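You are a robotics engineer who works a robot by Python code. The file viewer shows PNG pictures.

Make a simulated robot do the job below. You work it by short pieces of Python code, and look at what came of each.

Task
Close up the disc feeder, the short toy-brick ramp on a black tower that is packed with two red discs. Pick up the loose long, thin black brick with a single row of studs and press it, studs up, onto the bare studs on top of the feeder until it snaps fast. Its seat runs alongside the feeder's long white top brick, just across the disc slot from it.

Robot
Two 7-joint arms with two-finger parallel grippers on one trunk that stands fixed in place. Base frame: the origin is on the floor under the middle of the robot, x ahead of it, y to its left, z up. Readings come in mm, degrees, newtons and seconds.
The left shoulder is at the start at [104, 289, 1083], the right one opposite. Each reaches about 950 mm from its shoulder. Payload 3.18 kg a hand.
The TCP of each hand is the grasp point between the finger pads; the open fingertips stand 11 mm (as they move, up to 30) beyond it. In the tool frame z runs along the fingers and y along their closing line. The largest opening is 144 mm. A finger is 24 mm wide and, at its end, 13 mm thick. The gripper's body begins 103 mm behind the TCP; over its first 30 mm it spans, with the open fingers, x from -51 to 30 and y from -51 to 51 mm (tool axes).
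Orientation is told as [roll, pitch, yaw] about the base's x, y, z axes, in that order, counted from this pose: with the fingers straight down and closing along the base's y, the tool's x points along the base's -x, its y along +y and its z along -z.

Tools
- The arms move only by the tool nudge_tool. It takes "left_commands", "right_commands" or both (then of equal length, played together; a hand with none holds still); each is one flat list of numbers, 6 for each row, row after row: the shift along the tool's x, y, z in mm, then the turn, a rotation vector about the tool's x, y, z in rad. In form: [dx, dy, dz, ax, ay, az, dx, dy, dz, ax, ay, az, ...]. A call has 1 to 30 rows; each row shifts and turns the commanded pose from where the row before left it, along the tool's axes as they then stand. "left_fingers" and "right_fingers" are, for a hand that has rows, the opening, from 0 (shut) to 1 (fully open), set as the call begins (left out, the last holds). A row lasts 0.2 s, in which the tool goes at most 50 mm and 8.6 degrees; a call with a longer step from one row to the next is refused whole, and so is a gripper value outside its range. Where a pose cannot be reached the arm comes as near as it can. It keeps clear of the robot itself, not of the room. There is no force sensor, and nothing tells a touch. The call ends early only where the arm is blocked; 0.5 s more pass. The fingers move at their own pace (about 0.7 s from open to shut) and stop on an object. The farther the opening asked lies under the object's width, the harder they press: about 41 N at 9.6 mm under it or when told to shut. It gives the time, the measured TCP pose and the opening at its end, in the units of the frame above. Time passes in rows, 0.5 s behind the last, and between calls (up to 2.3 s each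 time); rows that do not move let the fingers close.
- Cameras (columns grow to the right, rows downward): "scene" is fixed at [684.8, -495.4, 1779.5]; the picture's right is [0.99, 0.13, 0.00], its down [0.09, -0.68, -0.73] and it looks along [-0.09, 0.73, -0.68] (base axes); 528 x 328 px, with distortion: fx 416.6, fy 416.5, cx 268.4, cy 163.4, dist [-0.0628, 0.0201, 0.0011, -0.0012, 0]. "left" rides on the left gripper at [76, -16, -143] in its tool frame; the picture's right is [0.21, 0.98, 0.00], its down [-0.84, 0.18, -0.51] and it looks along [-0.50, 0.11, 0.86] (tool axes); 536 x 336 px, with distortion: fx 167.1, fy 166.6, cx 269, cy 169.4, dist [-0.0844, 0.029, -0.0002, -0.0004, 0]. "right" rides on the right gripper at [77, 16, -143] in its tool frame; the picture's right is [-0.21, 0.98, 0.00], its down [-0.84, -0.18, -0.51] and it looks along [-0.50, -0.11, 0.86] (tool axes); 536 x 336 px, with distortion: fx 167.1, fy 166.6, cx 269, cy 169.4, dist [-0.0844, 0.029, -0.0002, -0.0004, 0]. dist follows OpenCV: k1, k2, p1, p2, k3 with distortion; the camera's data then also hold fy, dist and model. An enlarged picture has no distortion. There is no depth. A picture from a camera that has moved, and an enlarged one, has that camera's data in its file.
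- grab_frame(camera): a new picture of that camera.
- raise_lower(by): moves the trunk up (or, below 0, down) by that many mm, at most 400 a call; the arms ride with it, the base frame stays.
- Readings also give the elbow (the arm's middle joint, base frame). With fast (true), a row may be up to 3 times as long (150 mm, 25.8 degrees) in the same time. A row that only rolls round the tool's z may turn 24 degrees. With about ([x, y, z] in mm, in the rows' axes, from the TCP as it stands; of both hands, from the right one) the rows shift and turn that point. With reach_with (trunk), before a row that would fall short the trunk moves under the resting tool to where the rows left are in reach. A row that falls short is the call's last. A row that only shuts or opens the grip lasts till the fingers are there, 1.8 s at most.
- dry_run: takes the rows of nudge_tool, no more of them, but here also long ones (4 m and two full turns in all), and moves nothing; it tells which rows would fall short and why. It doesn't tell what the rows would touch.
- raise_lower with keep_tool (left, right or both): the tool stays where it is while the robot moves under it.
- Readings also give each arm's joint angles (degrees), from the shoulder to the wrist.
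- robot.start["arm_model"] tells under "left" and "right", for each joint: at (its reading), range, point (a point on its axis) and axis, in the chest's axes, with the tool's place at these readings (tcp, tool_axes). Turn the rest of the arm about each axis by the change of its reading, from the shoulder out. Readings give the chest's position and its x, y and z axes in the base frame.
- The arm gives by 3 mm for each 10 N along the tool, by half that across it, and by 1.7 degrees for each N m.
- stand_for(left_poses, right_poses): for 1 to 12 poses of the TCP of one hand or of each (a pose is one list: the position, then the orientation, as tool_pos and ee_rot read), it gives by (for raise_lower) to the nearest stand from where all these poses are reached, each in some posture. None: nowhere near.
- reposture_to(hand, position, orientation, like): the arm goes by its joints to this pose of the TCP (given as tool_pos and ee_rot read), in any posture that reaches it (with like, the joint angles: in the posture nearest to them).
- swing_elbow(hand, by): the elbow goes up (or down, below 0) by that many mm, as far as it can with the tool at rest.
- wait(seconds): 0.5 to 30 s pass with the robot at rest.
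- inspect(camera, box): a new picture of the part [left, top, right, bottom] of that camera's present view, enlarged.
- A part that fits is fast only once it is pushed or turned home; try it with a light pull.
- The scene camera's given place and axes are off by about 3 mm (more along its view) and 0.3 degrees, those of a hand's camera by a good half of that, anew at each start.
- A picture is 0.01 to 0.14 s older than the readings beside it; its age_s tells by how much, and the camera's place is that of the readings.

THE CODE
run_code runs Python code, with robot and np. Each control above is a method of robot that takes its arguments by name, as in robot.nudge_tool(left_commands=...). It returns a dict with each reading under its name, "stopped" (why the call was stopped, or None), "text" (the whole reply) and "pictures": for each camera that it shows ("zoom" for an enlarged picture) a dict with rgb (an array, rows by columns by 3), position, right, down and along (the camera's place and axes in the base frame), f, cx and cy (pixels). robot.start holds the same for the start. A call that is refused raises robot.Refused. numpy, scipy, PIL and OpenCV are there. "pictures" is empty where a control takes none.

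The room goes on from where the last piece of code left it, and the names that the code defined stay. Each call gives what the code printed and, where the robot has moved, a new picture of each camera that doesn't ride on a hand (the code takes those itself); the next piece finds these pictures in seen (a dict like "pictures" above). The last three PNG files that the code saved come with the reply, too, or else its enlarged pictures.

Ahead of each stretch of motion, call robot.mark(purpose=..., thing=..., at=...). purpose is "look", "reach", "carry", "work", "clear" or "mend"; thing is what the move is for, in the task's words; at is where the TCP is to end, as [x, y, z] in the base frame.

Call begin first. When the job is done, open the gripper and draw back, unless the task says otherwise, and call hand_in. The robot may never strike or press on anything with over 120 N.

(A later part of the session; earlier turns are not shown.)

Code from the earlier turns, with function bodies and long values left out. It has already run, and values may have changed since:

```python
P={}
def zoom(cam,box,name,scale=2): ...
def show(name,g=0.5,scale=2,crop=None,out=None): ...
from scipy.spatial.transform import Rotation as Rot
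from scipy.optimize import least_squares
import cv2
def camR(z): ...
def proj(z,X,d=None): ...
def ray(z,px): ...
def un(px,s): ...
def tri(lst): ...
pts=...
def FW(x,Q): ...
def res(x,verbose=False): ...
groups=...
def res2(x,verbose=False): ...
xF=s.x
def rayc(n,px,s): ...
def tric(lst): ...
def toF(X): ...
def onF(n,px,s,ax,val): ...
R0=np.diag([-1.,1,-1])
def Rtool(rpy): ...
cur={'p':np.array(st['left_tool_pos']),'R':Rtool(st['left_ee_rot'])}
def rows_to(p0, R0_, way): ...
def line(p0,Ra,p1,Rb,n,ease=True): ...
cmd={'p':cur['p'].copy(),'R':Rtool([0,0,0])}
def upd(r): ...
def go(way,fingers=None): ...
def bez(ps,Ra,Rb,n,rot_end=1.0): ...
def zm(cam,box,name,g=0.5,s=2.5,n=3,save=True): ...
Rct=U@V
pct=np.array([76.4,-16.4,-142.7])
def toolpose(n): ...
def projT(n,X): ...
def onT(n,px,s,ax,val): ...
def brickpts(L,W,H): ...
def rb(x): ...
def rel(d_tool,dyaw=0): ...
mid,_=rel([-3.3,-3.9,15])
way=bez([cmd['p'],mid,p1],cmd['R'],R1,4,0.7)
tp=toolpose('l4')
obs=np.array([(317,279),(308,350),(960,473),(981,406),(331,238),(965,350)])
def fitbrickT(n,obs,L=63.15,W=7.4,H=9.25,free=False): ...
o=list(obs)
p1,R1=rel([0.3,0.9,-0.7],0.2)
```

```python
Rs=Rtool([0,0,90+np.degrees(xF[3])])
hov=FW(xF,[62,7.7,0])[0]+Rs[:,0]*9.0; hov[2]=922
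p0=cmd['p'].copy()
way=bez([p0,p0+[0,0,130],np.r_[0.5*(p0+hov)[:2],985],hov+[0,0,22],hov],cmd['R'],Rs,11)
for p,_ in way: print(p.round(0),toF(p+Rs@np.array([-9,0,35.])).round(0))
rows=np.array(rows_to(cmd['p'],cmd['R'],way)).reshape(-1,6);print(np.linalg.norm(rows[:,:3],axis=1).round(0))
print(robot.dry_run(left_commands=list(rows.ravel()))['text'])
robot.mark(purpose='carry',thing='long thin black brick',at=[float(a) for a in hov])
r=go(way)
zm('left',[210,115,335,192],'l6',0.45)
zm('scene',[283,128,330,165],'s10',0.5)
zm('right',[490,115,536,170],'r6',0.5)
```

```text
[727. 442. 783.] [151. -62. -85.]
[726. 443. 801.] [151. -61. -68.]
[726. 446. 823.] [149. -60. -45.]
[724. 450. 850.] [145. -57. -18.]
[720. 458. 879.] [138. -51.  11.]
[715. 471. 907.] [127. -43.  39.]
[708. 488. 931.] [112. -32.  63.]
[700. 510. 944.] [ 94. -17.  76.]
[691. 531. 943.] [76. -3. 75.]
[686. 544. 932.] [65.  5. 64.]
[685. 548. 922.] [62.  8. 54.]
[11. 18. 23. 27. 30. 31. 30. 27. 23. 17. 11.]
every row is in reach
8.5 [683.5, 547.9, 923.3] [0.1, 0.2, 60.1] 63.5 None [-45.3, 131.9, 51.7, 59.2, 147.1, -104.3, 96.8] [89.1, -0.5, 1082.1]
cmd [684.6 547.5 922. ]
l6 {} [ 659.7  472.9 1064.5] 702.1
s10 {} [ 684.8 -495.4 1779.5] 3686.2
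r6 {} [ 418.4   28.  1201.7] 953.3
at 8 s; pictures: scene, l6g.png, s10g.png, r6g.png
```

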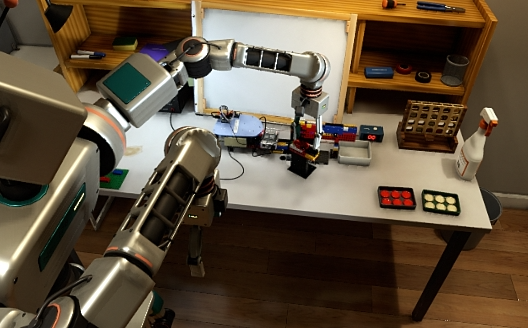

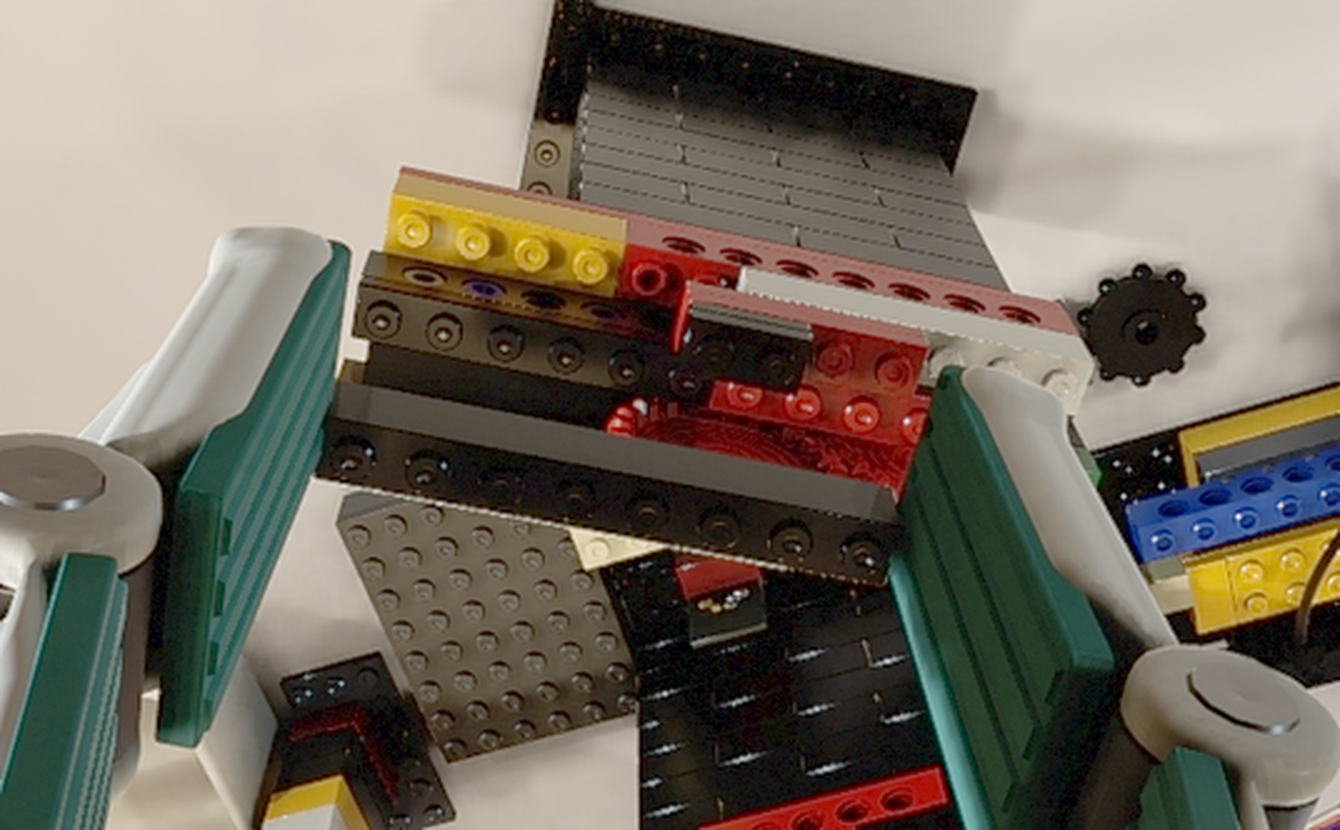

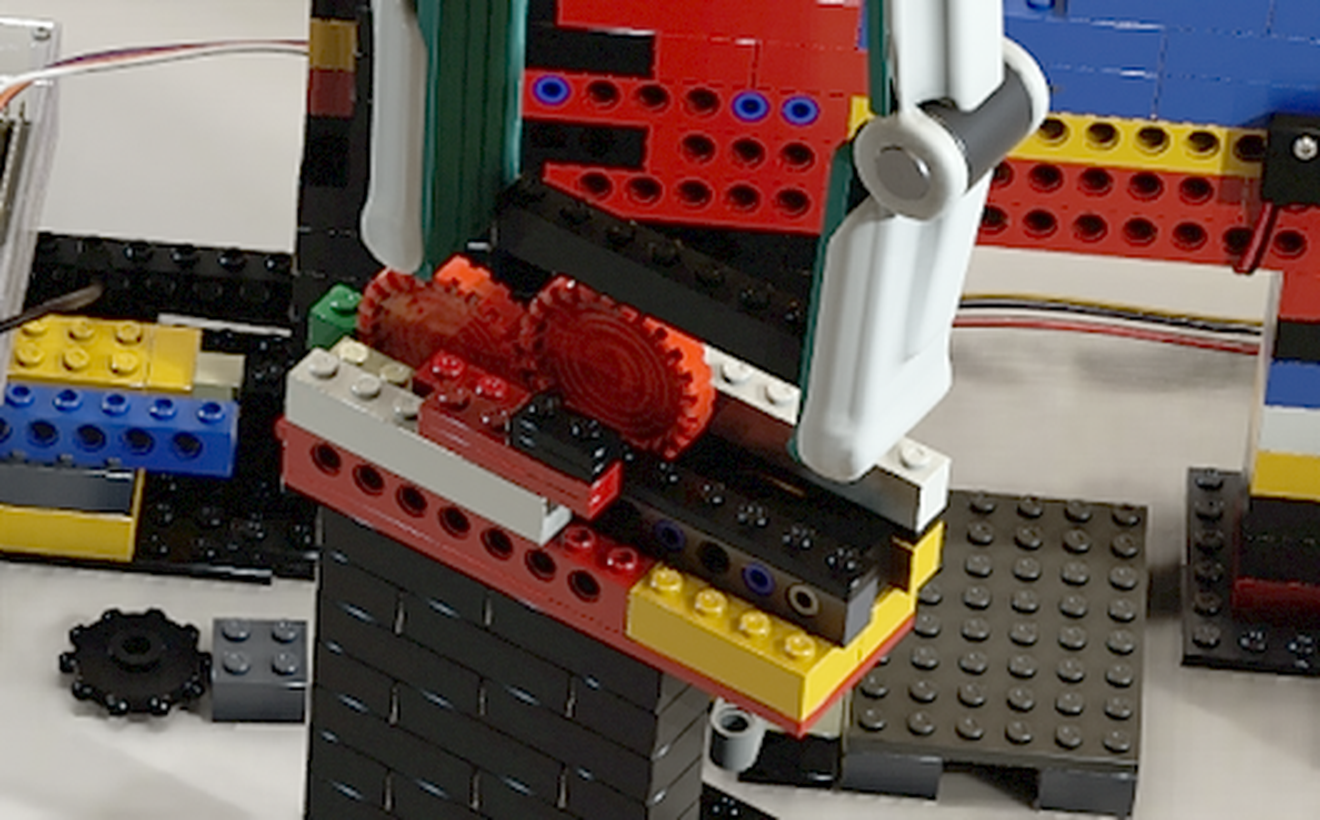

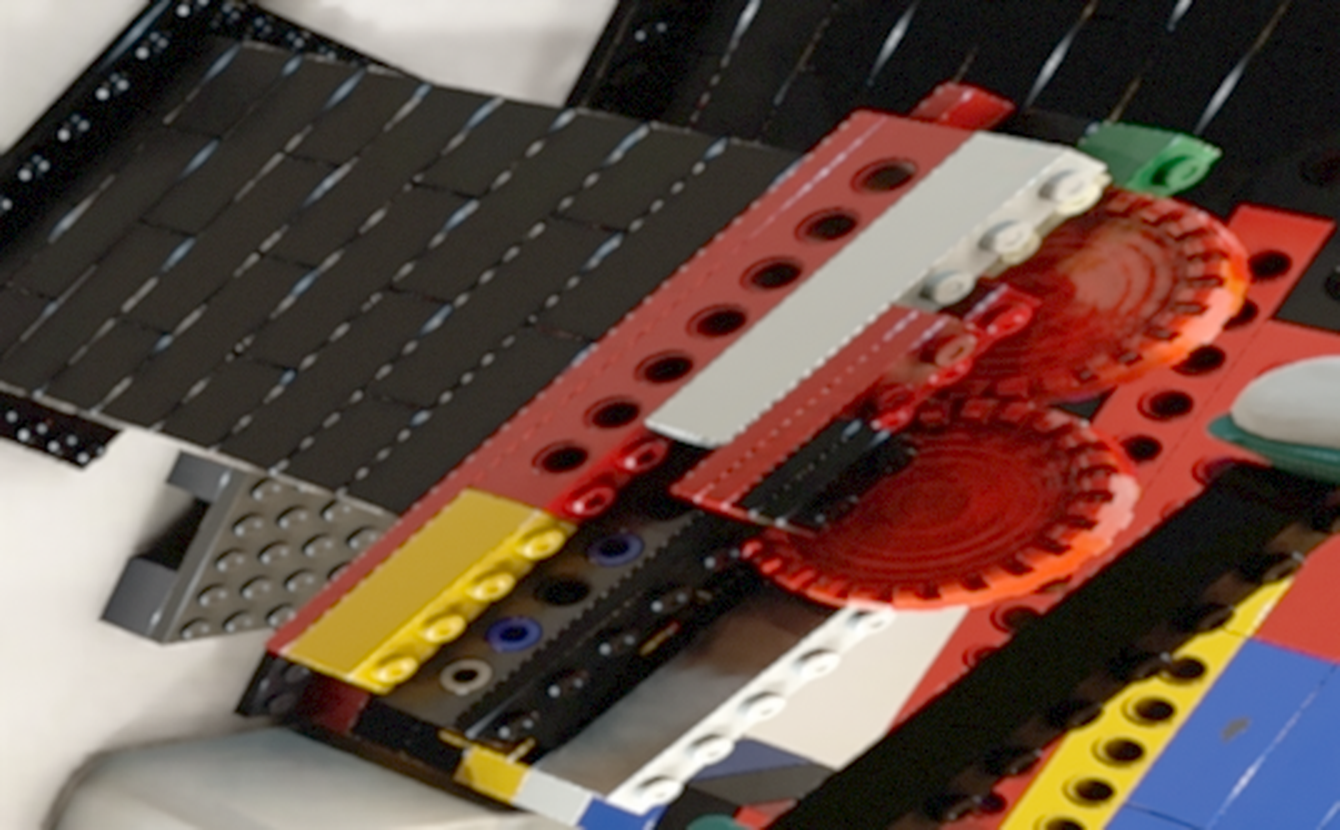

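```python
zm('left',[236,124,310,170],'l7',0.42,n=6)
zm('scene',[294,132,326,152],'s11',0.42,n=6)
zm('right',[505,130,536,165],'r7',0.42,n=6)
```

```text
l7 {} [ 659.7  472.9 1064.5] 1187.1
s11 {} [ 684.8 -495.4 1779.5] 6331.6
r7 {} [ 418.4   28.  1201.7] 1504.1
at 8 s; pictures: l7g.png, s11g.png, r7g.png
```

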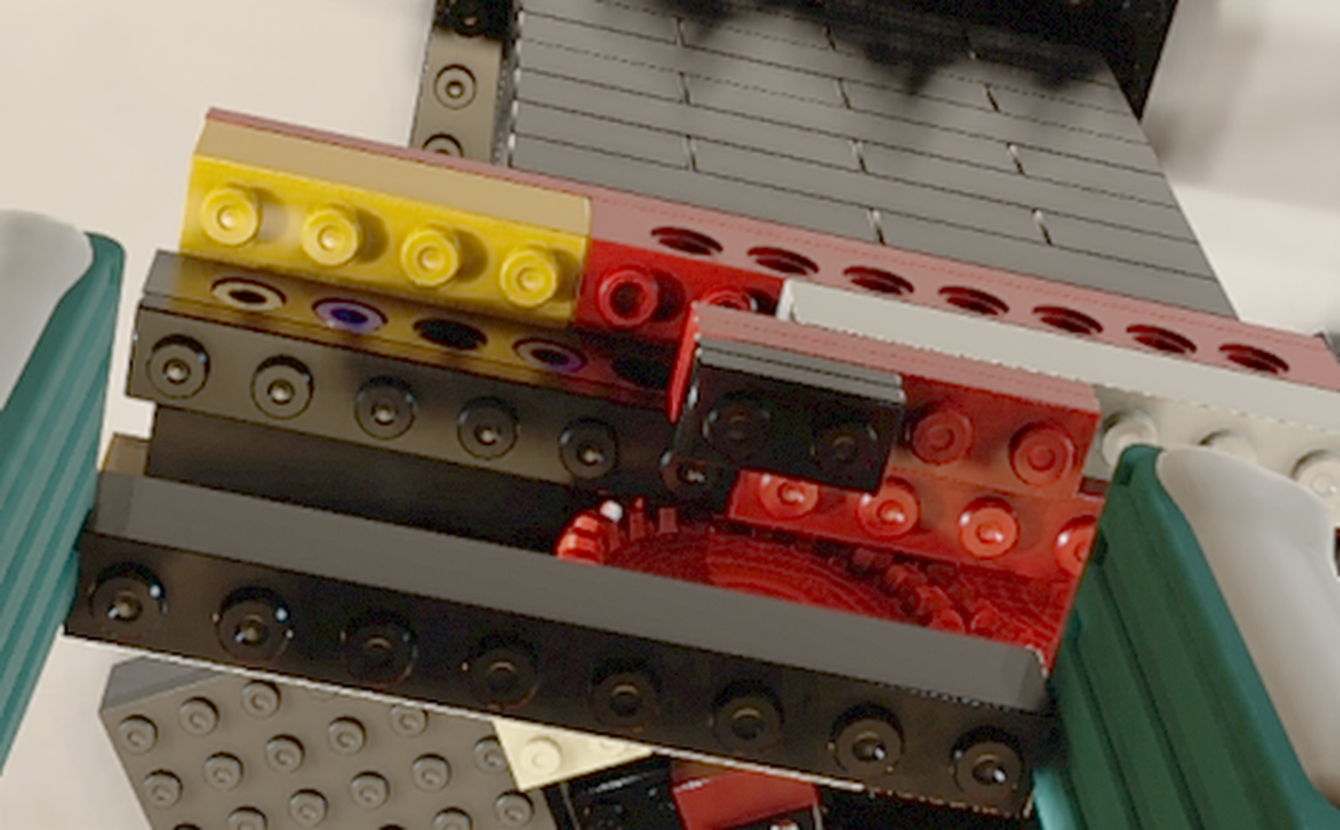

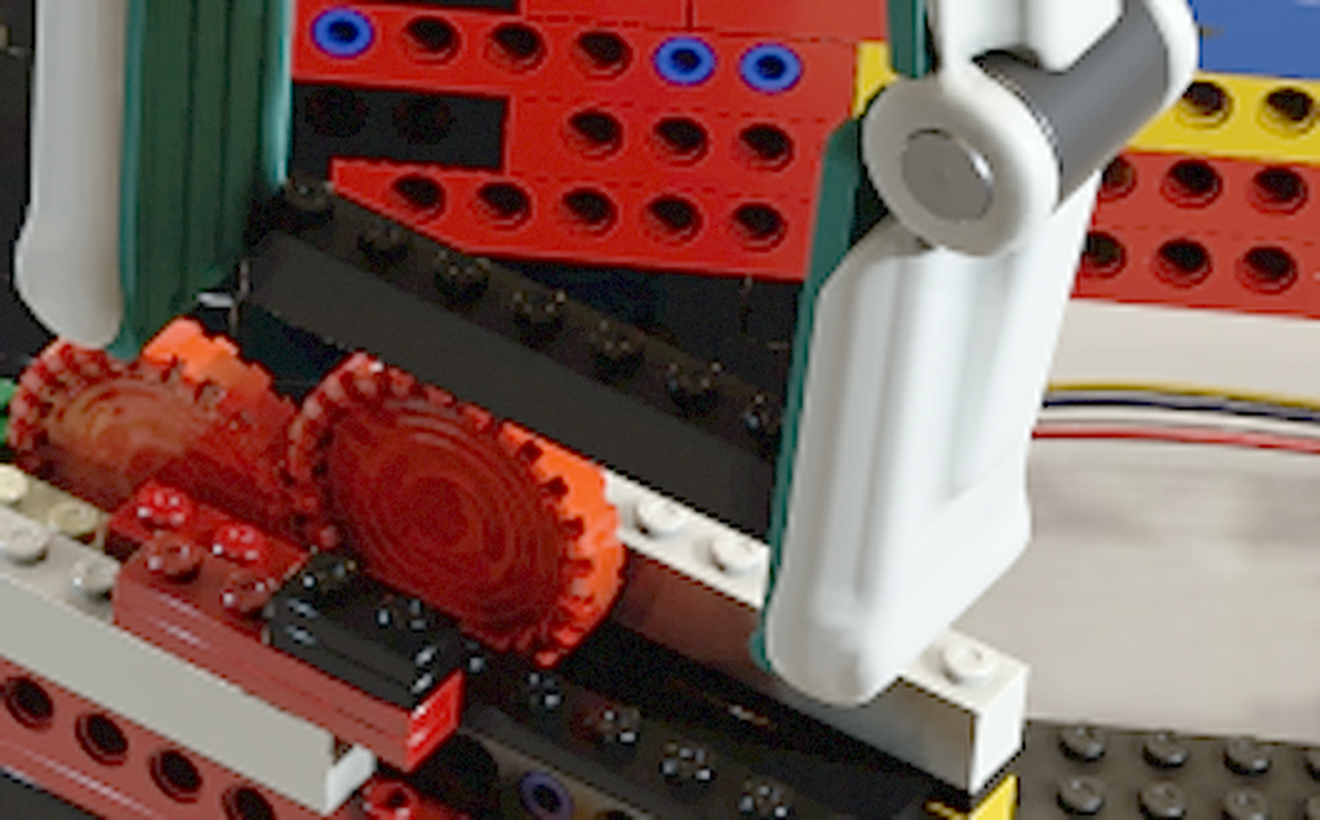

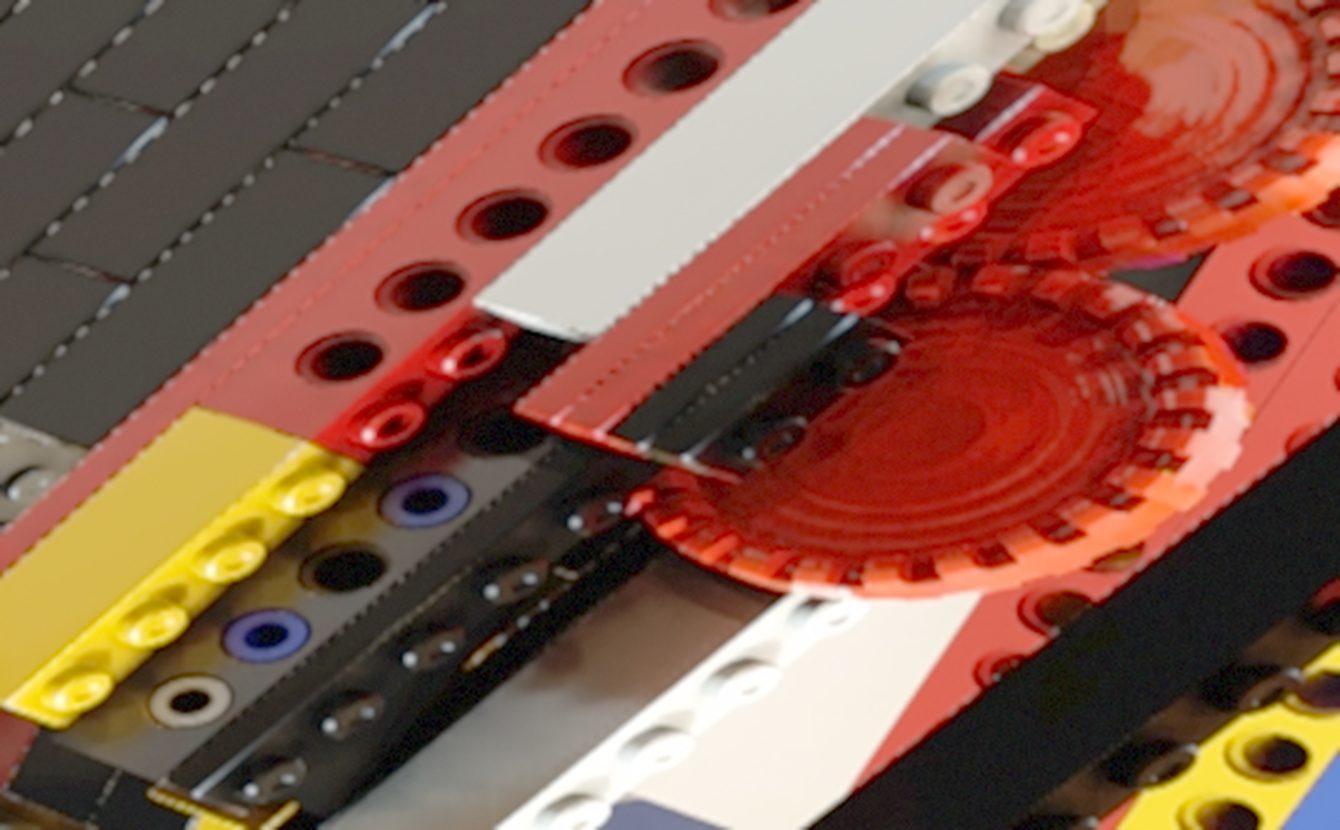

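```python
pitch=8.0
OB=[]  # (picture, group, index, px)
def add(n,g,idx,pxs):
    for i,p in zip(idx,pxs): OB.append((n,g,i,p))
for g in groups:
    for k in groups[g]:
        i=int(''.join(c for c in k if c.isdigit()))
        for n,p in pts[k]: OB.append((n,g,i,p))
add('l7','S',[11,10,9,8,7,6],[(176,370),(281,391),(385,412),(488,433),(590,454),(691,475)])
add('l7','Rb',[5,4,3],[(791,493),(890,511),(989,530)])
add('l7','Y',[11,10,9,8],[(227,216),(329,237),(429,258),(529,279)])
add('l7','R',[4,3],[(941,437),(1042,456)])
add('l7','K',[6,5],[(735,428),(844,449)])
add('s6','K',[6,5],[(706,420),(632,383)])
add('s5','S',[11,10,9,8,7],[(803,455),(726,418),(651,381),(579,343),(505,307)])
add('r7','S',[11,10,9,8,7],[(277,778),(356,714),(436,648),(517,582),(598,514)])
add('r7','Y',[11,10,9,8],[(84,692),(158,626),(236,559),(313,492)])
add('r7','R',[3],[(961,186)]); add('r7','Rb',[2],[(1050,139)]); add('r7','W',[2],[(961,87)]); add('r7','K',[6,5],[(778,438),(873,362)])
add('l7','B',[11,10,9,8,7,6,5,4],[(124,605),(251,630),(378,654),(502,678),(626,701),(748,724),(870,746),(990,769)])
add('s11','B',[4,5,6,7,8,9],[(308,196),(384,235),(461,271),(538,309),(615,346),(692,384)])
G0={'Y':(0,0,11.3),'W':(.4,-.35,21.3),'L':(2.9,23.8,34.2),'R':(.3,-.4,27.5),'Rb':(1.8,7.7,24.5),'T':(.5,7.6,18.4),'S':(1.8,7.7,24.3),'K':(.4,-.4,33.6),'B':(1.8,7.7,65)}
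gn=[g for g in G0 if g!='Y']
camg={'s4':0,'s5':0,'s6':0,'s11':0,'l2':1,'r2':2,'r7':3,'l7':4}
sg=[(3,.3),(1.7,.2),(1.7,.2),(1.7,.2),(1.7,.2)]
def unpack(x):
    G={'Y':np.array(G0['Y'],float)}
    for i,g in enumerate(gn): G[g]=np.array(G0[g])+x[4+3*i:7+3*i]
    k=4+3*len(gn); return G,x[k:k+2],x[k+2:].reshape(-1,6)
def mpt(G,bp,g,i):
    q=G[g]+[pitch*i,0,0]
    if g=='B': q=q+np.array([0,bp[0],bp[1]])*pitch*(i-7.5)
    return q
def res3(x,verbose=False):
    G,bp,C=unpack(x); r=[]
    for n,g,i,p in OB:
        e=proj(P[n],FW(x,mpt(G,bp,g,i)),C[camg[n]])[0]-un(p,2.5)
        if verbose and (n in('l7','s11','r7','s5') or np.abs(e).max()>1): print(n,g,i,e.round(1),end=' | ')
        r+=list(e/(0.4 if n=='l7' else 0.6))
    for c,(a,b) in zip(C,sg): r+=list(c[:3]/a)+list(c[3:]/np.radians(b))
    r.append(bp[1]/0.004)
    return np.array(r)
x0=np.r_[xF[:4],np.zeros(3*len(gn)+2),xF[4:22],xF[16:22],np.zeros(6)]
s=least_squares(res3,x0,x_scale='jac',loss='soft_l1');x3=s.x
G,bp,C=unpack(x3); res3(x3,True); print()
print(x3[:3],np.degrees(x3[3]),s.cost)
for g in G: print(g,G[g].round(2))
print('brick yaw,pitch',np.degrees(bp)); print(np.c_[C[:,:3],np.degrees(C[:,3:])].round(2))
cov=np.linalg.inv(s.jac.T@s.jac); iB=4+3*gn.index('B'); iS=4+3*gn.index('S')
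A=np.zeros((3,len(x3)));A[:,iB:iB+3]=np.eye(3);A[:,iS:iS+3]=-np.eye(3); print('B-S',(G['B']-G['S']).round(2),np.sqrt(np.diag(A@cov@A.T)).round(2))
```

```text
r2 R 4 [-0.3 -1.3] | l7 S 11 [0.1 0.1] | l7 S 10 [-0.1  0.2] | l7 S 9 [-0.2  0.1] | l7 S 8 [-0.3  0. ] | l7 S 7 [-0.3 -0.1] | l7 S 6 [-0.2 -0.4] | l7 Rb 5 [-0.3 -0.9] | l7 Rb 4 [ 0.1 -0. ] | l7 Rb 3 [0.2 0.4] | l7 Y 11 [0.2 0.1] | l7 Y 10 [-0.1  0.1] | l7 Y 9 [0.1 0. ] | l7 Y 8 [-0.  -0.1] | l7 R 4 [-0.  -0.5] | l7 R 3 [0.3 0.2] | l7 K 6 [ 1.3 -0.1] | l7 K 5 [0.1 0.2] | s5 S 11 [0.3 0.2] | s5 S 10 [ 0.3 -0. ] | s5 S 9 [-0.3 -0.2] | s5 S 8 [-2.   0.2] | s5 S 7 [-2.7 -0.2] | r7 S 11 [-0.3  0.6] | r7 S 10 [-0.3 -0.1] | r7 S 9 [-0.  -0.6] | r7 S 8 [ 0.4 -1.6] | r7 S 7 [ 1.6 -2.3] | r7 Y 11 [-0.2 -0.3] | r7 Y 10 [0.4 0. ] | r7 Y 9 [-0.1  0.3] | r7 Y 8 [ 0.4 -0. ] | r7 R 3 [-0.1  0.4] | r7 Rb 2 [ 0.2 -0.2] | r7 W 2 [-0.3  0.1] | r7 K 6 [0.1 0.6] | r7 K 5 [-1.5  1. ] | l7 B 11 [0.1 0.3] | l7 B 10 [ 0.2 -0.1] | l7 B 9 [-0.2 -0.2] | l7 B 8 [ 0.1 -0.3] | l7 B 7 [-0.1 -0.1] | l7 B 6 [ 0.1 -0.1] | l7 B 5 [-0.2  0.3] | l7 B 4 [-0.1  0.2] | s11 B 4 [-0.5  1.2] | s11 B 5 [-0.2  0.1] | s11 B 6 [-0.3  0.3] | s11 B 7 [-0.1 -0.3] | s11 B 8 [ 0.2 -0.4] | s11 B 9 [ 0.7 -0.8] | 
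[633.20759421 580.44777331 831.13007195] -30.339686395555944 50.21645598857637
Y [ 0.   0.  11.3]
W [ 0.1  -0.35 21.21]
L [ 2.86 23.93 34.34]
R [ 0.08 -0.31 27.41]
Rb [ 1.55  7.78 24.34]
T [ 0.22  7.64 18.24]
S [ 1.33  8.27 23.84]
K [ 0.07 -0.18 33.67]
B [-0.35  5.49 68.55]
brick yaw,pitch [ 0.2319211  -0.10524454]
[[ 1.14 -0.63  0.34 -0.46 -0.32 -0.18]
 [-0.03  0.43  0.66  0.07  0.05 -0.15]
 [-0.74 -0.69 -0.35 -0.11 -0.02  0.11]
 [ 1.33  2.25 -3.36  0.01  0.11  0.06]
 [-0.74 -1.13  1.52  0.05  0.16 -0.01]]
B-S [-1.68 -2.78 44.7 ] [0.14 0.22 0.28]
at 8 s; pictures: none, as the robot has not moved
```

```python
RF3=Rot.from_euler('z',x3[3]).as_matrix()
# feeder pose in T' for l7
z=P['l7']; Rc=camR(z)@Rot.from_rotvec(C[4][3:]).as_matrix().T; pc=np.array(z['position'])+C[4][:3]
def W2T(X): return ((np.atleast_2d(X)-pc)@Rc.T)@Rct+pct
BT=np.array([W2T(FW(x3,mpt(G,bp,'B',i)))[0] for i in range(4,12)]); print(BT.round(2))
RFT=Rct.T@Rc@RF3; tFT=W2T(x3[:3])[0]; print(RFT.round(4),tFT)
d=RF3@np.array([1.8,1.9,-22.5])
p1=cmd['p']+d; R1=Rot.from_euler('z',-0.15,degrees=True).as_matrix()@cmd['R']
way=bez([cmd['p'],cmd['p']+RF3@np.array([1.8,1.0,-8]),p1],cmd['R'],R1,4)
robot.mark(purpose='carry',thing='long thin black brick',at=[float(a) for a in p1])
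r=go(way)
zm('left',[232,128,314,179],'l8',0.42,n=6)
zm('scene',[294,138,326,158],'s12',0.42,n=6)
zm('right',[505,130,536,165],'r8',0.42,n=6)
```

```text
[[-10.2   27.83  23.7 ]
 [-10.18  19.83  23.68]
 [-10.16  11.83  23.66]
 [-10.14   3.83  23.64]
 [-10.12  -4.17  23.62]
 [-10.11 -12.17  23.61]
 [-10.09 -20.17  23.59]
 [-10.07 -28.17  23.57]]
[[ 6.4e-03 -1.0e+00  9.0e-04]
 [-1.0e+00 -6.4e-03  4.1e-03]
 [-4.1e-03 -9.0e-04 -1.0e+00]] [-5.0844128  59.23686656 92.42759226]
9.7 [685.7, 548.1, 900.9] [0.1, 0.2, 59.6] 63.5 None [-47.3, 131.7, 51.5, 59.6, 145.4, -101.2, 95.0] [89.2, -0.4, 1082.1]
cmd [687.1 548.3 899.5]
l8 {} [ 661.7  472.9 1042.7] 1071.8
s12 {} [ 684.8 -495.4 1779.5] 6331.6
r8 {} [ 418.5   28.1 1201.6] 1504.1
at 10 s; pictures: scene, l8g.png, s12g.png, r8g.png
```

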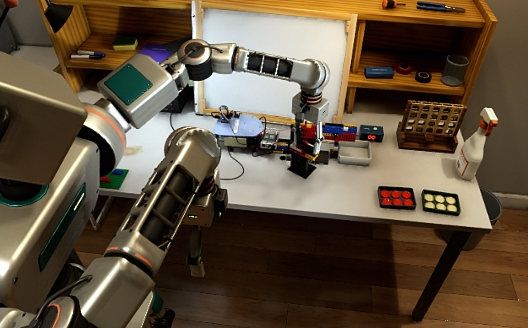

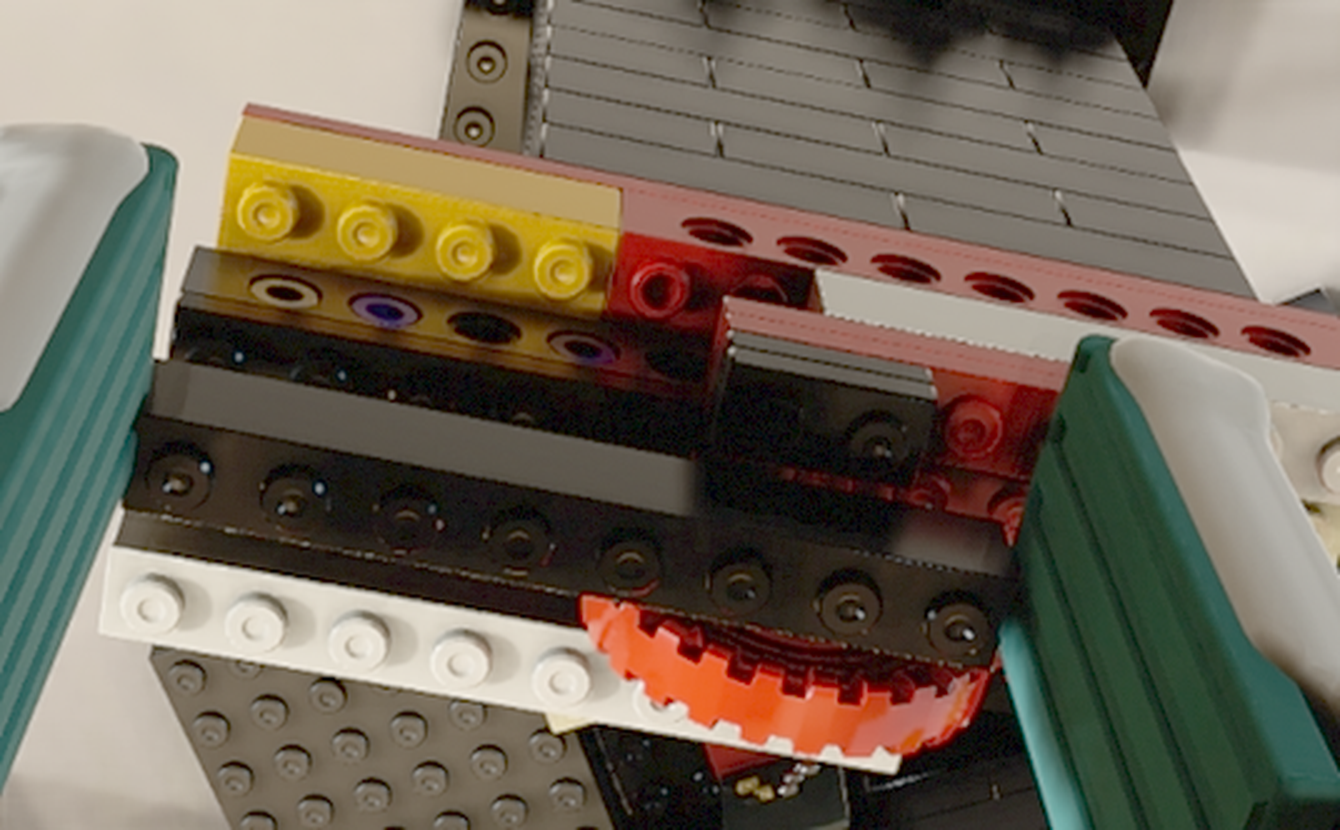

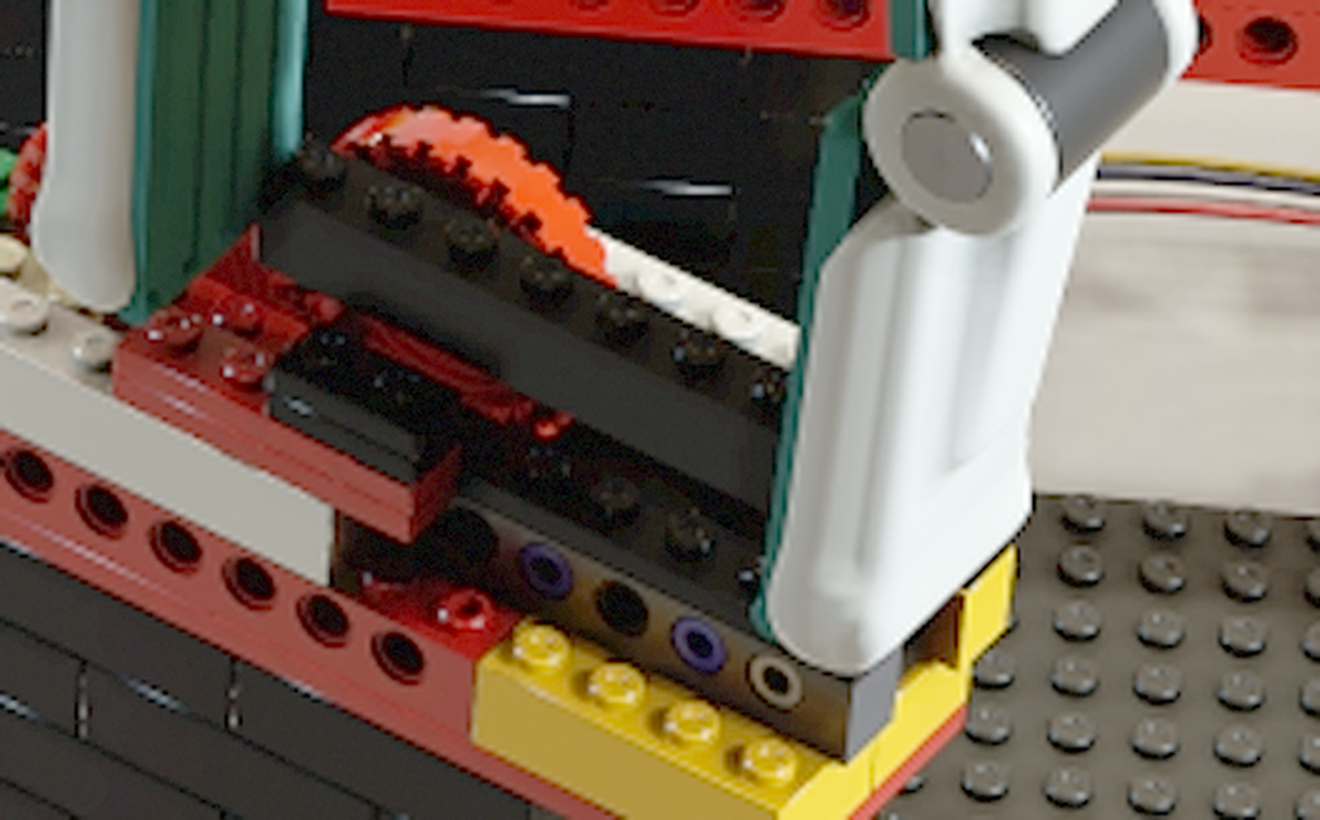

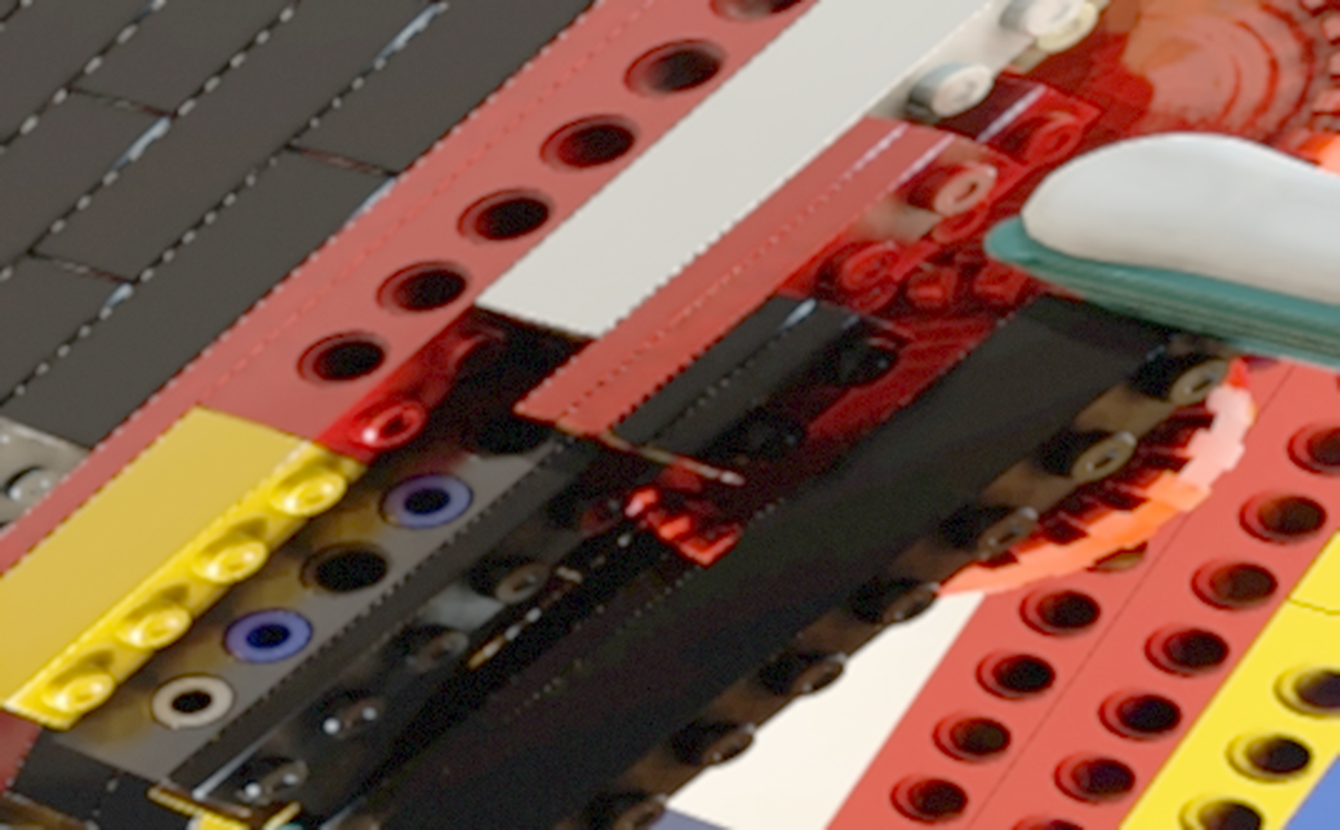

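```python
add('l8','Y',[11,10,9,8],[(265,212),(364,232),(463,251),(561,270)])
add('l8','L',[11,10,9,8,7],[(150,608),(255,626),(358,645),(461,663),(562,681)])
add('l8','R',[4],[(972,429)]); add('l8','K',[5],[(877,447)])
add('l8','B2',[11,10,9,8,7,6,5,4],[(177,482),(292,504),(407,525),(520,546),(631,567),(741,588),(850,609),(958,630)])
add('s12','B2',[4,5,6,7,8,9],[(319,161),(395,199),(471,237),(547,275),(623,312),(699,350)])
add('s12','Y',[8,9,10,11],[(540,643),(616,681),(692,719),(769,757)])
add('r8','B2',[4,5,6,7,8,9],[(1203,382),(1106,458),(1010,532),(914,603),(821,674),(728,742)])
add('r8','Y',[11,10,9,8],[(84,692),(158,626),(236,559),(313,492)])
add('r8','R',[3],[(963,186)]); add('r8','W',[2],[(962,87)]); add('r8','S',[8],[(521,581)])
G0['B2']=(1.8,7.7,46); gn=[g for g in G0 if g!='Y']
camg.update({'s12':0,'r8':3,'l8':5}); sg.append((1.7,.2))
Bs=['B','B2']
def unpack(x):
    G={'Y':np.array(G0['Y'],float)}
    for i,g in enumerate(gn): G[g]=np.array(G0[g])+x[4+3*i:7+3*i]
    k=4+3*len(gn); nb=2*len(Bs); return G,x[k:k+nb].reshape(-1,2),x[k+nb:].reshape(-1,6)
def mpt(G,bp,g,i):
    q=G[g]+[pitch*i,0,0]
    if g in Bs: b=bp[Bs.index(g)]; q=q+np.array([0,b[0],b[1]])*pitch*(i-7.5)
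    return q
def res3(x,verbose=()):
    G,bp,C=unpack(x); r=[]
    for n,g,i,p in OB:
        e=proj(P[n],FW(x,mpt(G,bp,g,i)),C[camg[n]])[0]-un(p,2.5)
        if verbose and (n in verbose or np.abs(e).max()>1): print(n,g,i,e.round(1),end=' | ')
        r+=list(e/(0.4 if n[0]=='l' else 0.6))
    for c,(a,b) in zip(C,sg): r+=list(c[:3]/a)+list(c[3:]/np.radians(b))
    r+=list(bp[:,1]/0.01)
    return np.array(r)
def solve(v):
    global x3,G,bp,C
    x0=np.r_[xF[:4],np.zeros(3*len(gn)+2*len(Bs)),xF[4:22],xF[16:22],np.zeros(6*(len(sg)-4))]
    s=least_squares(res3,x0,x_scale='jac',loss='soft_l1');x3=s.x
    G,bp,C=unpack(x3); res3(x3,v); print()
    print(x3[:3],np.degrees(x3[3]),s.cost)
    for g in G: print(g,G[g].round(2))
    print('brick yaw,pitch',np.degrees(bp).round(2))
solve(('l8','s12','r8'))
```

```text
r2 R 4 [-0.3 -1.4] | l7 K 6 [1.3 0. ] | s5 S 8 [-1.8  0. ] | s5 S 7 [-2.5 -0.4] | r7 S 8 [ 0.4 -1.4] | r7 S 7 [ 1.5 -2.1] | r7 K 5 [-1.5  1.2] | s11 B 4 [-0.5  1. ] | l8 Y 11 [-0.3  0.2] | l8 Y 10 [0.1 0. ] | l8 Y 9 [0.1 0.2] | l8 Y 8 [0.1 0.3] | l8 L 11 [ 0.2 -0.2] | l8 L 10 [-0.1  0.1] | l8 L 9 [ 0.1 -0.2] | l8 L 8 [-0.1 -0. ] | l8 L 7 [0.1 0. ] | l8 R 4 [-0.  -0.3] | l8 K 5 [ 0.2 -0.3] | l8 B2 11 [ 0.3 -0.2] | l8 B2 10 [ 0.1 -0.3] | l8 B2 9 [-0.4 -0. ] | l8 B2 8 [-0.6  0.1] | l8 B2 7 [-0.4  0.2] | l8 B2 6 [-0.1  0.2] | l8 B2 5 [0.1 0.1] | l8 B2 4 [ 0.4 -0. ] | s12 B2 4 [0.  0.5] | s12 B2 5 [-0.2  0.2] | s12 B2 6 [-0.3 -0.2] | s12 B2 7 [-0.3 -0.4] | s12 B2 8 [-0.1 -0.2] | s12 B2 9 [ 0.3 -0.3] | s12 Y 8 [-0.5  1. ] | s12 Y 9 [-0.6  0.7] | s12 Y 10 [-0.6  0.5] | s12 Y 11 [-0.8  0.4] | r8 B2 4 [ 0.8 -2. ] | r8 B2 5 [-0.2 -1.5] | r8 B2 6 [-0.7 -0.9] | r8 B2 7 [-0.3  0.3] | r8 B2 8 [-0.3  0.8] | r8 B2 9 [0.5 1.9] | r8 Y 11 [ 0.4 -0.2] | r8 Y 10 [0.9 0.1] | r8 Y 9 [0.4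 0.4] | r8 Y 8 [1.  0.2] | r8 R 3 [0.1 0.4] | r8 W 2 [0.3 0. ] | r8 S 8 [-0.2 -0.9] | 
[633.99279898 581.1541377  830.04456524] -30.31149402837748 81.59646193154471
Y [ 0.   0.  11.3]
W [-0.04 -0.32 21.18]
L [ 2.85 24.01 34.38]
R [-0.04 -0.27 27.4 ]
Rb [ 1.46  7.8  24.37]
T [ 0.06  7.69 18.21]
S [ 1.32  8.24 23.95]
K [-0.   -0.17 33.72]
B [-0.4   5.41 68.78]
B2 [ 1.41  6.72 46.61]
brick yaw,pitch [[ 0.36 -0.38]
 [-0.11 -0.49]]
at 10 s; pictures: none, as the robot has not moved
```

```python
RF3=Rot.from_euler('z',x3[3]).as_matrix()
p1=cmd['p']+RF3@np.array([0,1.4,-2.3]); R1=Rot.from_euler('z',0.1,degrees=True).as_matrix()@cmd['R']
robot.mark(purpose='carry',thing='long thin black brick',at=[float(a) for a in p1])
r=go([(p1,R1)])
zm('left',[232,128,314,179],'l9',0.42,n=6)
zm('scene',[294,138,326,158],'s13',0.42,n=6)
zm('right',[505,130,536,165],'r9',0.42,n=6)
```

```text
10.2 [686.3, 549.6, 900.3] [0.0, 0.2, 59.6] 63.5 None [-47.6, 131.7, 51.6, 59.3, 145.4, -101.0, 94.7] [89.3, -0.5, 1082.0]
cmd [687.9 549.5 897.2]
l9 {} [ 663.3  475.5 1040.8] 1071.8
s13 {} [ 684.8 -495.4 1779.5] 6331.6
r9 {} [ 418.7   28.1 1201.4] 1504.1
at 10 s; pictures: scene, l9g.png, s13g.png, r9g.png
```

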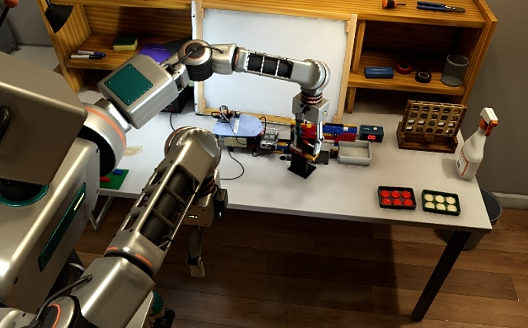

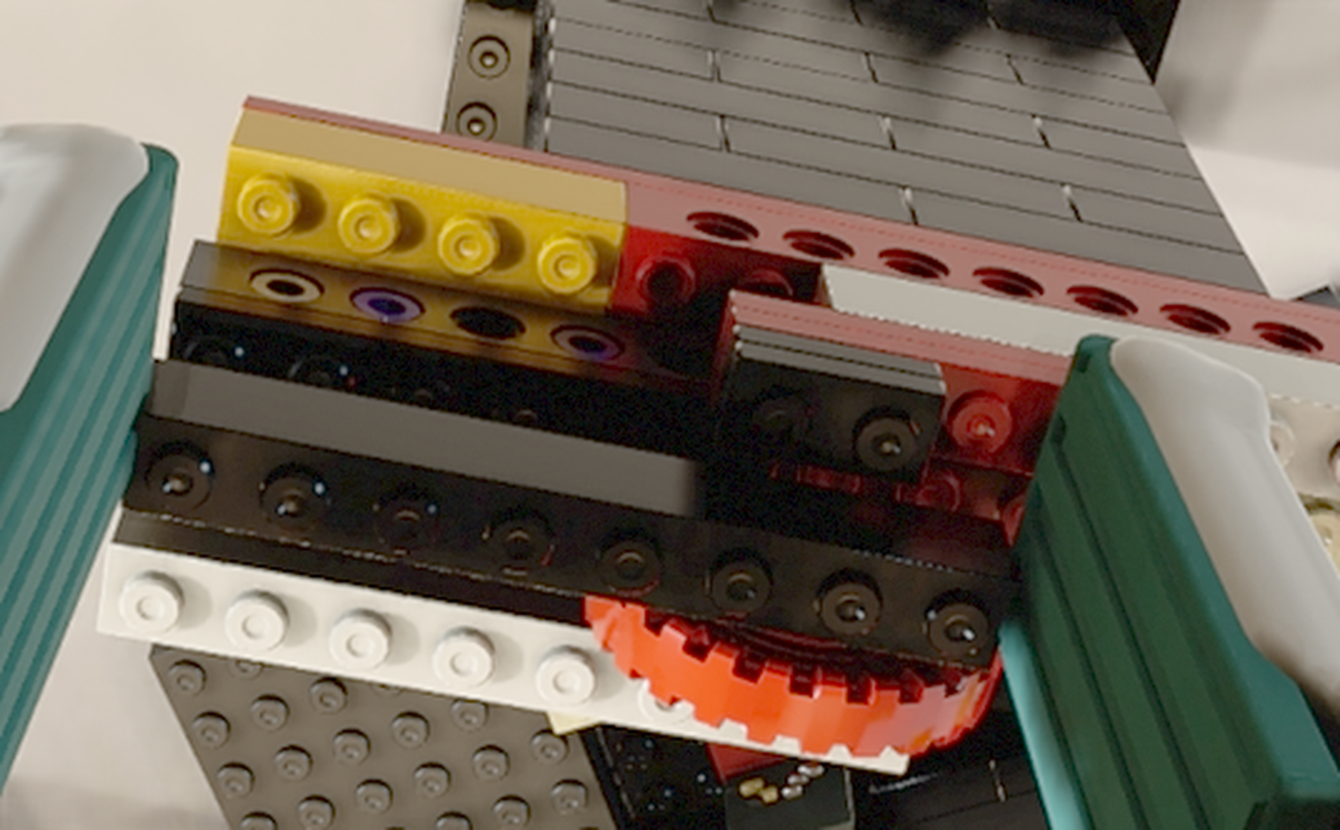

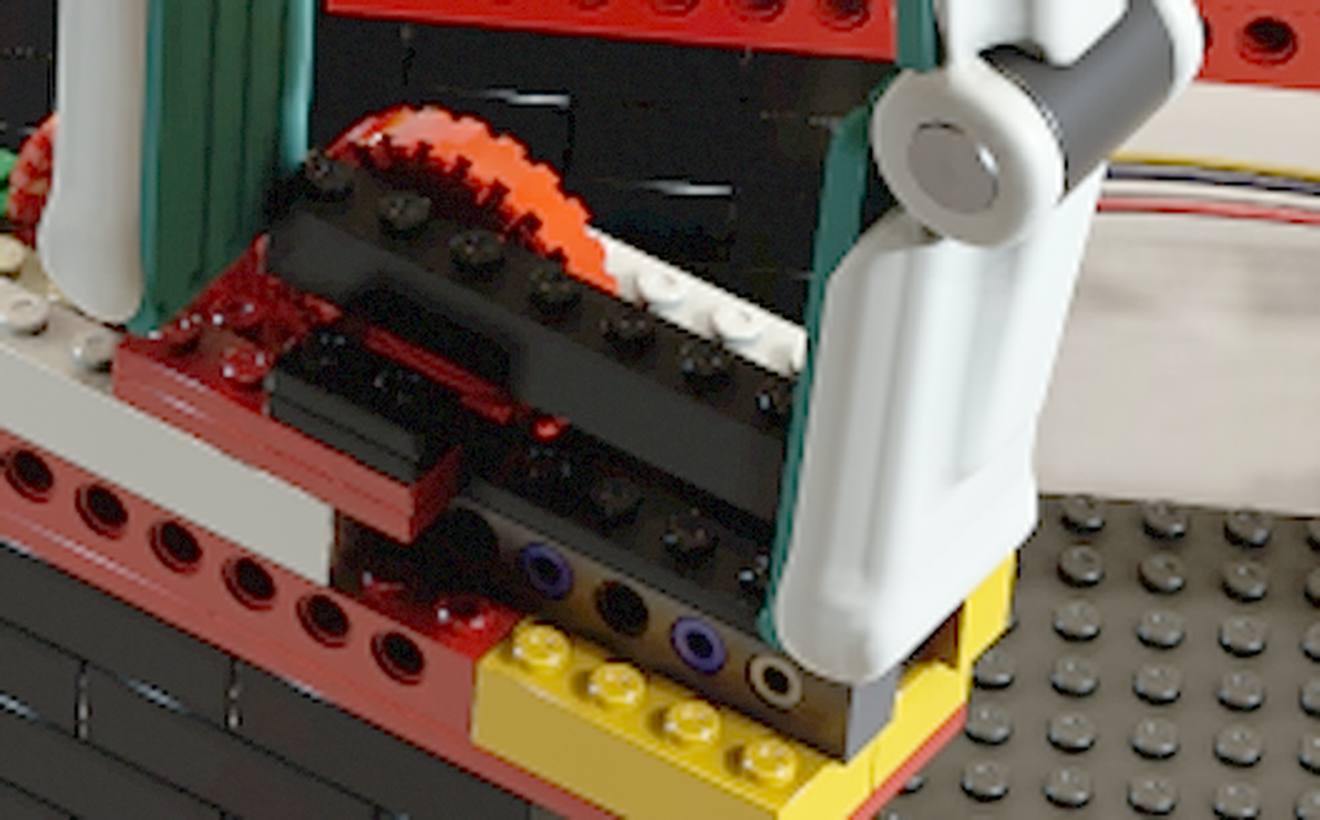

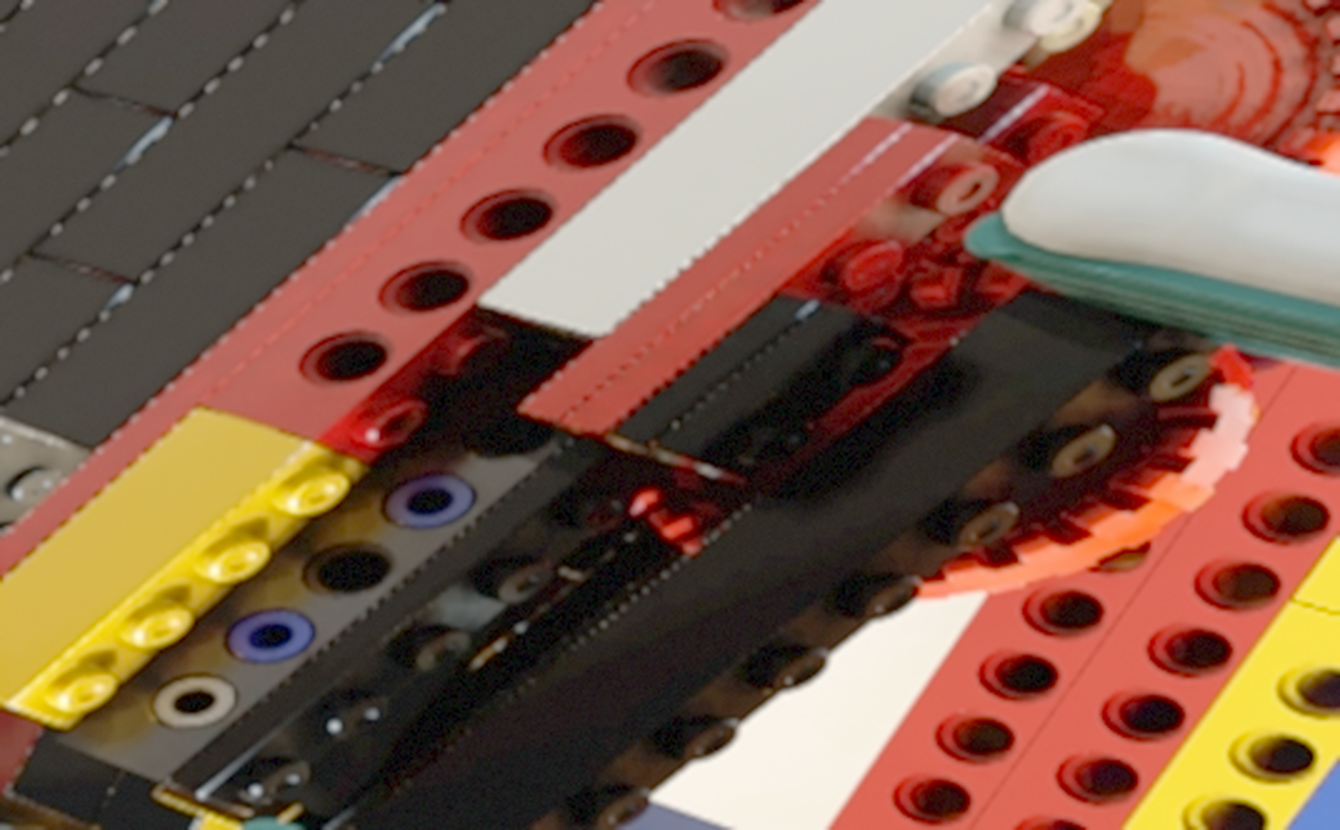

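```python
def gray(n): return (np.mean(P[n]['rgb'],2)/255.)**0.5
def match(a,b,px,h=14,srch=40,guess=(0,0)):
    A=cv2.resize((P[a]['rgb']/255.).astype(np.float32)**0.5,None,fx=2.5,fy=2.5,interpolation=cv2.INTER_CUBIC)
    B=cv2.resize((P[b]['rgb']/255.).astype(np.float32)**0.5,None,fx=2.5,fy=2.5,interpolation=cv2.INTER_CUBIC)
    A=np.nan_to_num(A);B=np.nan_to_num(B)
    x,y=px; t=A[y-h:y+h+1,x-h:x+h+1]; gx,gy=x+guess[0],y+guess[1]
    x0,y0=max(gx-h-srch,0),max(gy-h-srch,0); W=B[y0:gy+h+srch+1,x0:gx+h+srch+1]
    m=cv2.matchTemplate(W,t,cv2.TM_CCOEFF_NORMED); j,i=np.unravel_index(m.argmax(),m.shape)
    def sub(l,c,r): return 0.5*(l-r)/(l-2*c+r)
    dx=sub(*m[j,i-1:i+2]) if 0<i<m.shape[1]-1 else 0; dy=sub(*m[j-1:j+2,i]) if 0<j<m.shape[0]-1 else 0
    return np.array([x0+i+h+dx,y0+j+h+dy]),float(m.max())
ref=[('Y',11,(265,212)),('Y',10,(364,232)),('Y',9,(463,251)),('Y',8,(561,270)),('L',11,(150,608)),('L',10,(255,626)),('L',9,(358,645)),('L',8,(461,663)),('L',7,(562,681)),('R',4,(972,429)),('K',5,(877,447))]
BT8=None
def pnp(n,obsl):
    Q=np.array([mpt(G,bp,g,i) for g,i,_ in obsl]); ob=un([p for _,_,p in obsl],2.5)
    def f(x): return np.r_[(projT(n,Q@(Rot.from_rotvec(x[3:]).as_matrix()@RFT).T+x[:3])-ob).ravel()/0.3,x[3:5]/0.004]
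    s=least_squares(f,np.r_[tFT,0,0,0],loss='soft_l1'); return Rot.from_rotvec(s.x[3:]).as_matrix()@RFT,s.x[:3],s.fun*0.3
R8,t8,e=pnp('l8',ref); BT8=np.array([mpt(G,bp,'B2',i) for i in (4,11)])@R8.T+t8; print('brick in T',BT8.round(2))
def where(n,obsl):
    R,t,e=pnp(n,obsl); print('max res',np.abs(e).max().round(2),'tilt',np.degrees(Rot.from_matrix(R@RFT.T).as_rotvec()).round(2)); b=(BT8-t)@R; print('stud4',b[0].round(2),'stud11',b[1].round(2)); return b
where('l8',ref)
o9=[(g,i,match('l8','l9',p,h=30,srch=15)[0]) for g,i,p in ref]; print([p.round(1) for _,_,p in o9]); where('l9',o9)
def jac(n,Q):
    c=C[camg[n]]; p0=proj(P[n],FW(x3,Q),c)[0]
    return np.array([proj(P[n],FW(x3,np.array(Q)+e),c)[0]-p0 for e in np.eye(3)]).T*2.5
ds=match('s12','s13',(800,620),h=45,srch=25)[0]-(800,620); ds2=match('s12','s13',(90,270),h=40,srch=25)[0]-(90,270)
dr=match('r8','r9',(1040,215),h=45,srch=35)[0]-(1040,215); dr0=match('r8','r9',(430,500),h=60,srch=15)[0]-(430,500)
print(ds,ds2,dr,dr0)
J=np.r_[jac('s12',[30,-10,42]),jac('r8',[30,-10,42])]; print(J.round(1)); print(np.linalg.lstsq(J,np.r_[ds2,dr-dr0],rcond=None)[:2])
```

```text
brick in T [[-10.3   27.83  23.6 ]
 [-10.28 -28.17  23.75]]
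max res 0.5 tilt [ 0.1   0.38 -0.45]
stud4 [33.41  6.77 46.85] stud11 [89.41  6.67 46.37]
[array([265.6, 205.3]), array([365.7, 225.6]), array([465.8, 245. ]), array([565.2, 264.5]), array([149.1, 606. ]), array([255.4, 623.9]), array([359.9, 643.7]), array([464. , 661.8]), array([566.4, 679.8]), array([966.9, 444. ]), array([885.5, 443.2])]
max res 7.47 tilt [ 0.27  0.41 -0.3 ]
stud4 [33.55  7.95 45.07] stud11 [89.54  7.99 44.43]
[6.38105807 8.62908405] [8.88949704 9.94195834] [-19.61520523  -4.06014396] [2.30508435 0.07524953]
[[  9.4   6.5   0.6]
 [  4.6  -5.9  -8.6]
 [-12.2   7.6  15.8]
 [  9.9   3.3   3.9]]
(array([-0.07694686,  1.66806566, -2.26928804]), array([0.50132164]))
at 10 s; pictures: none, as the robot has not moved
```

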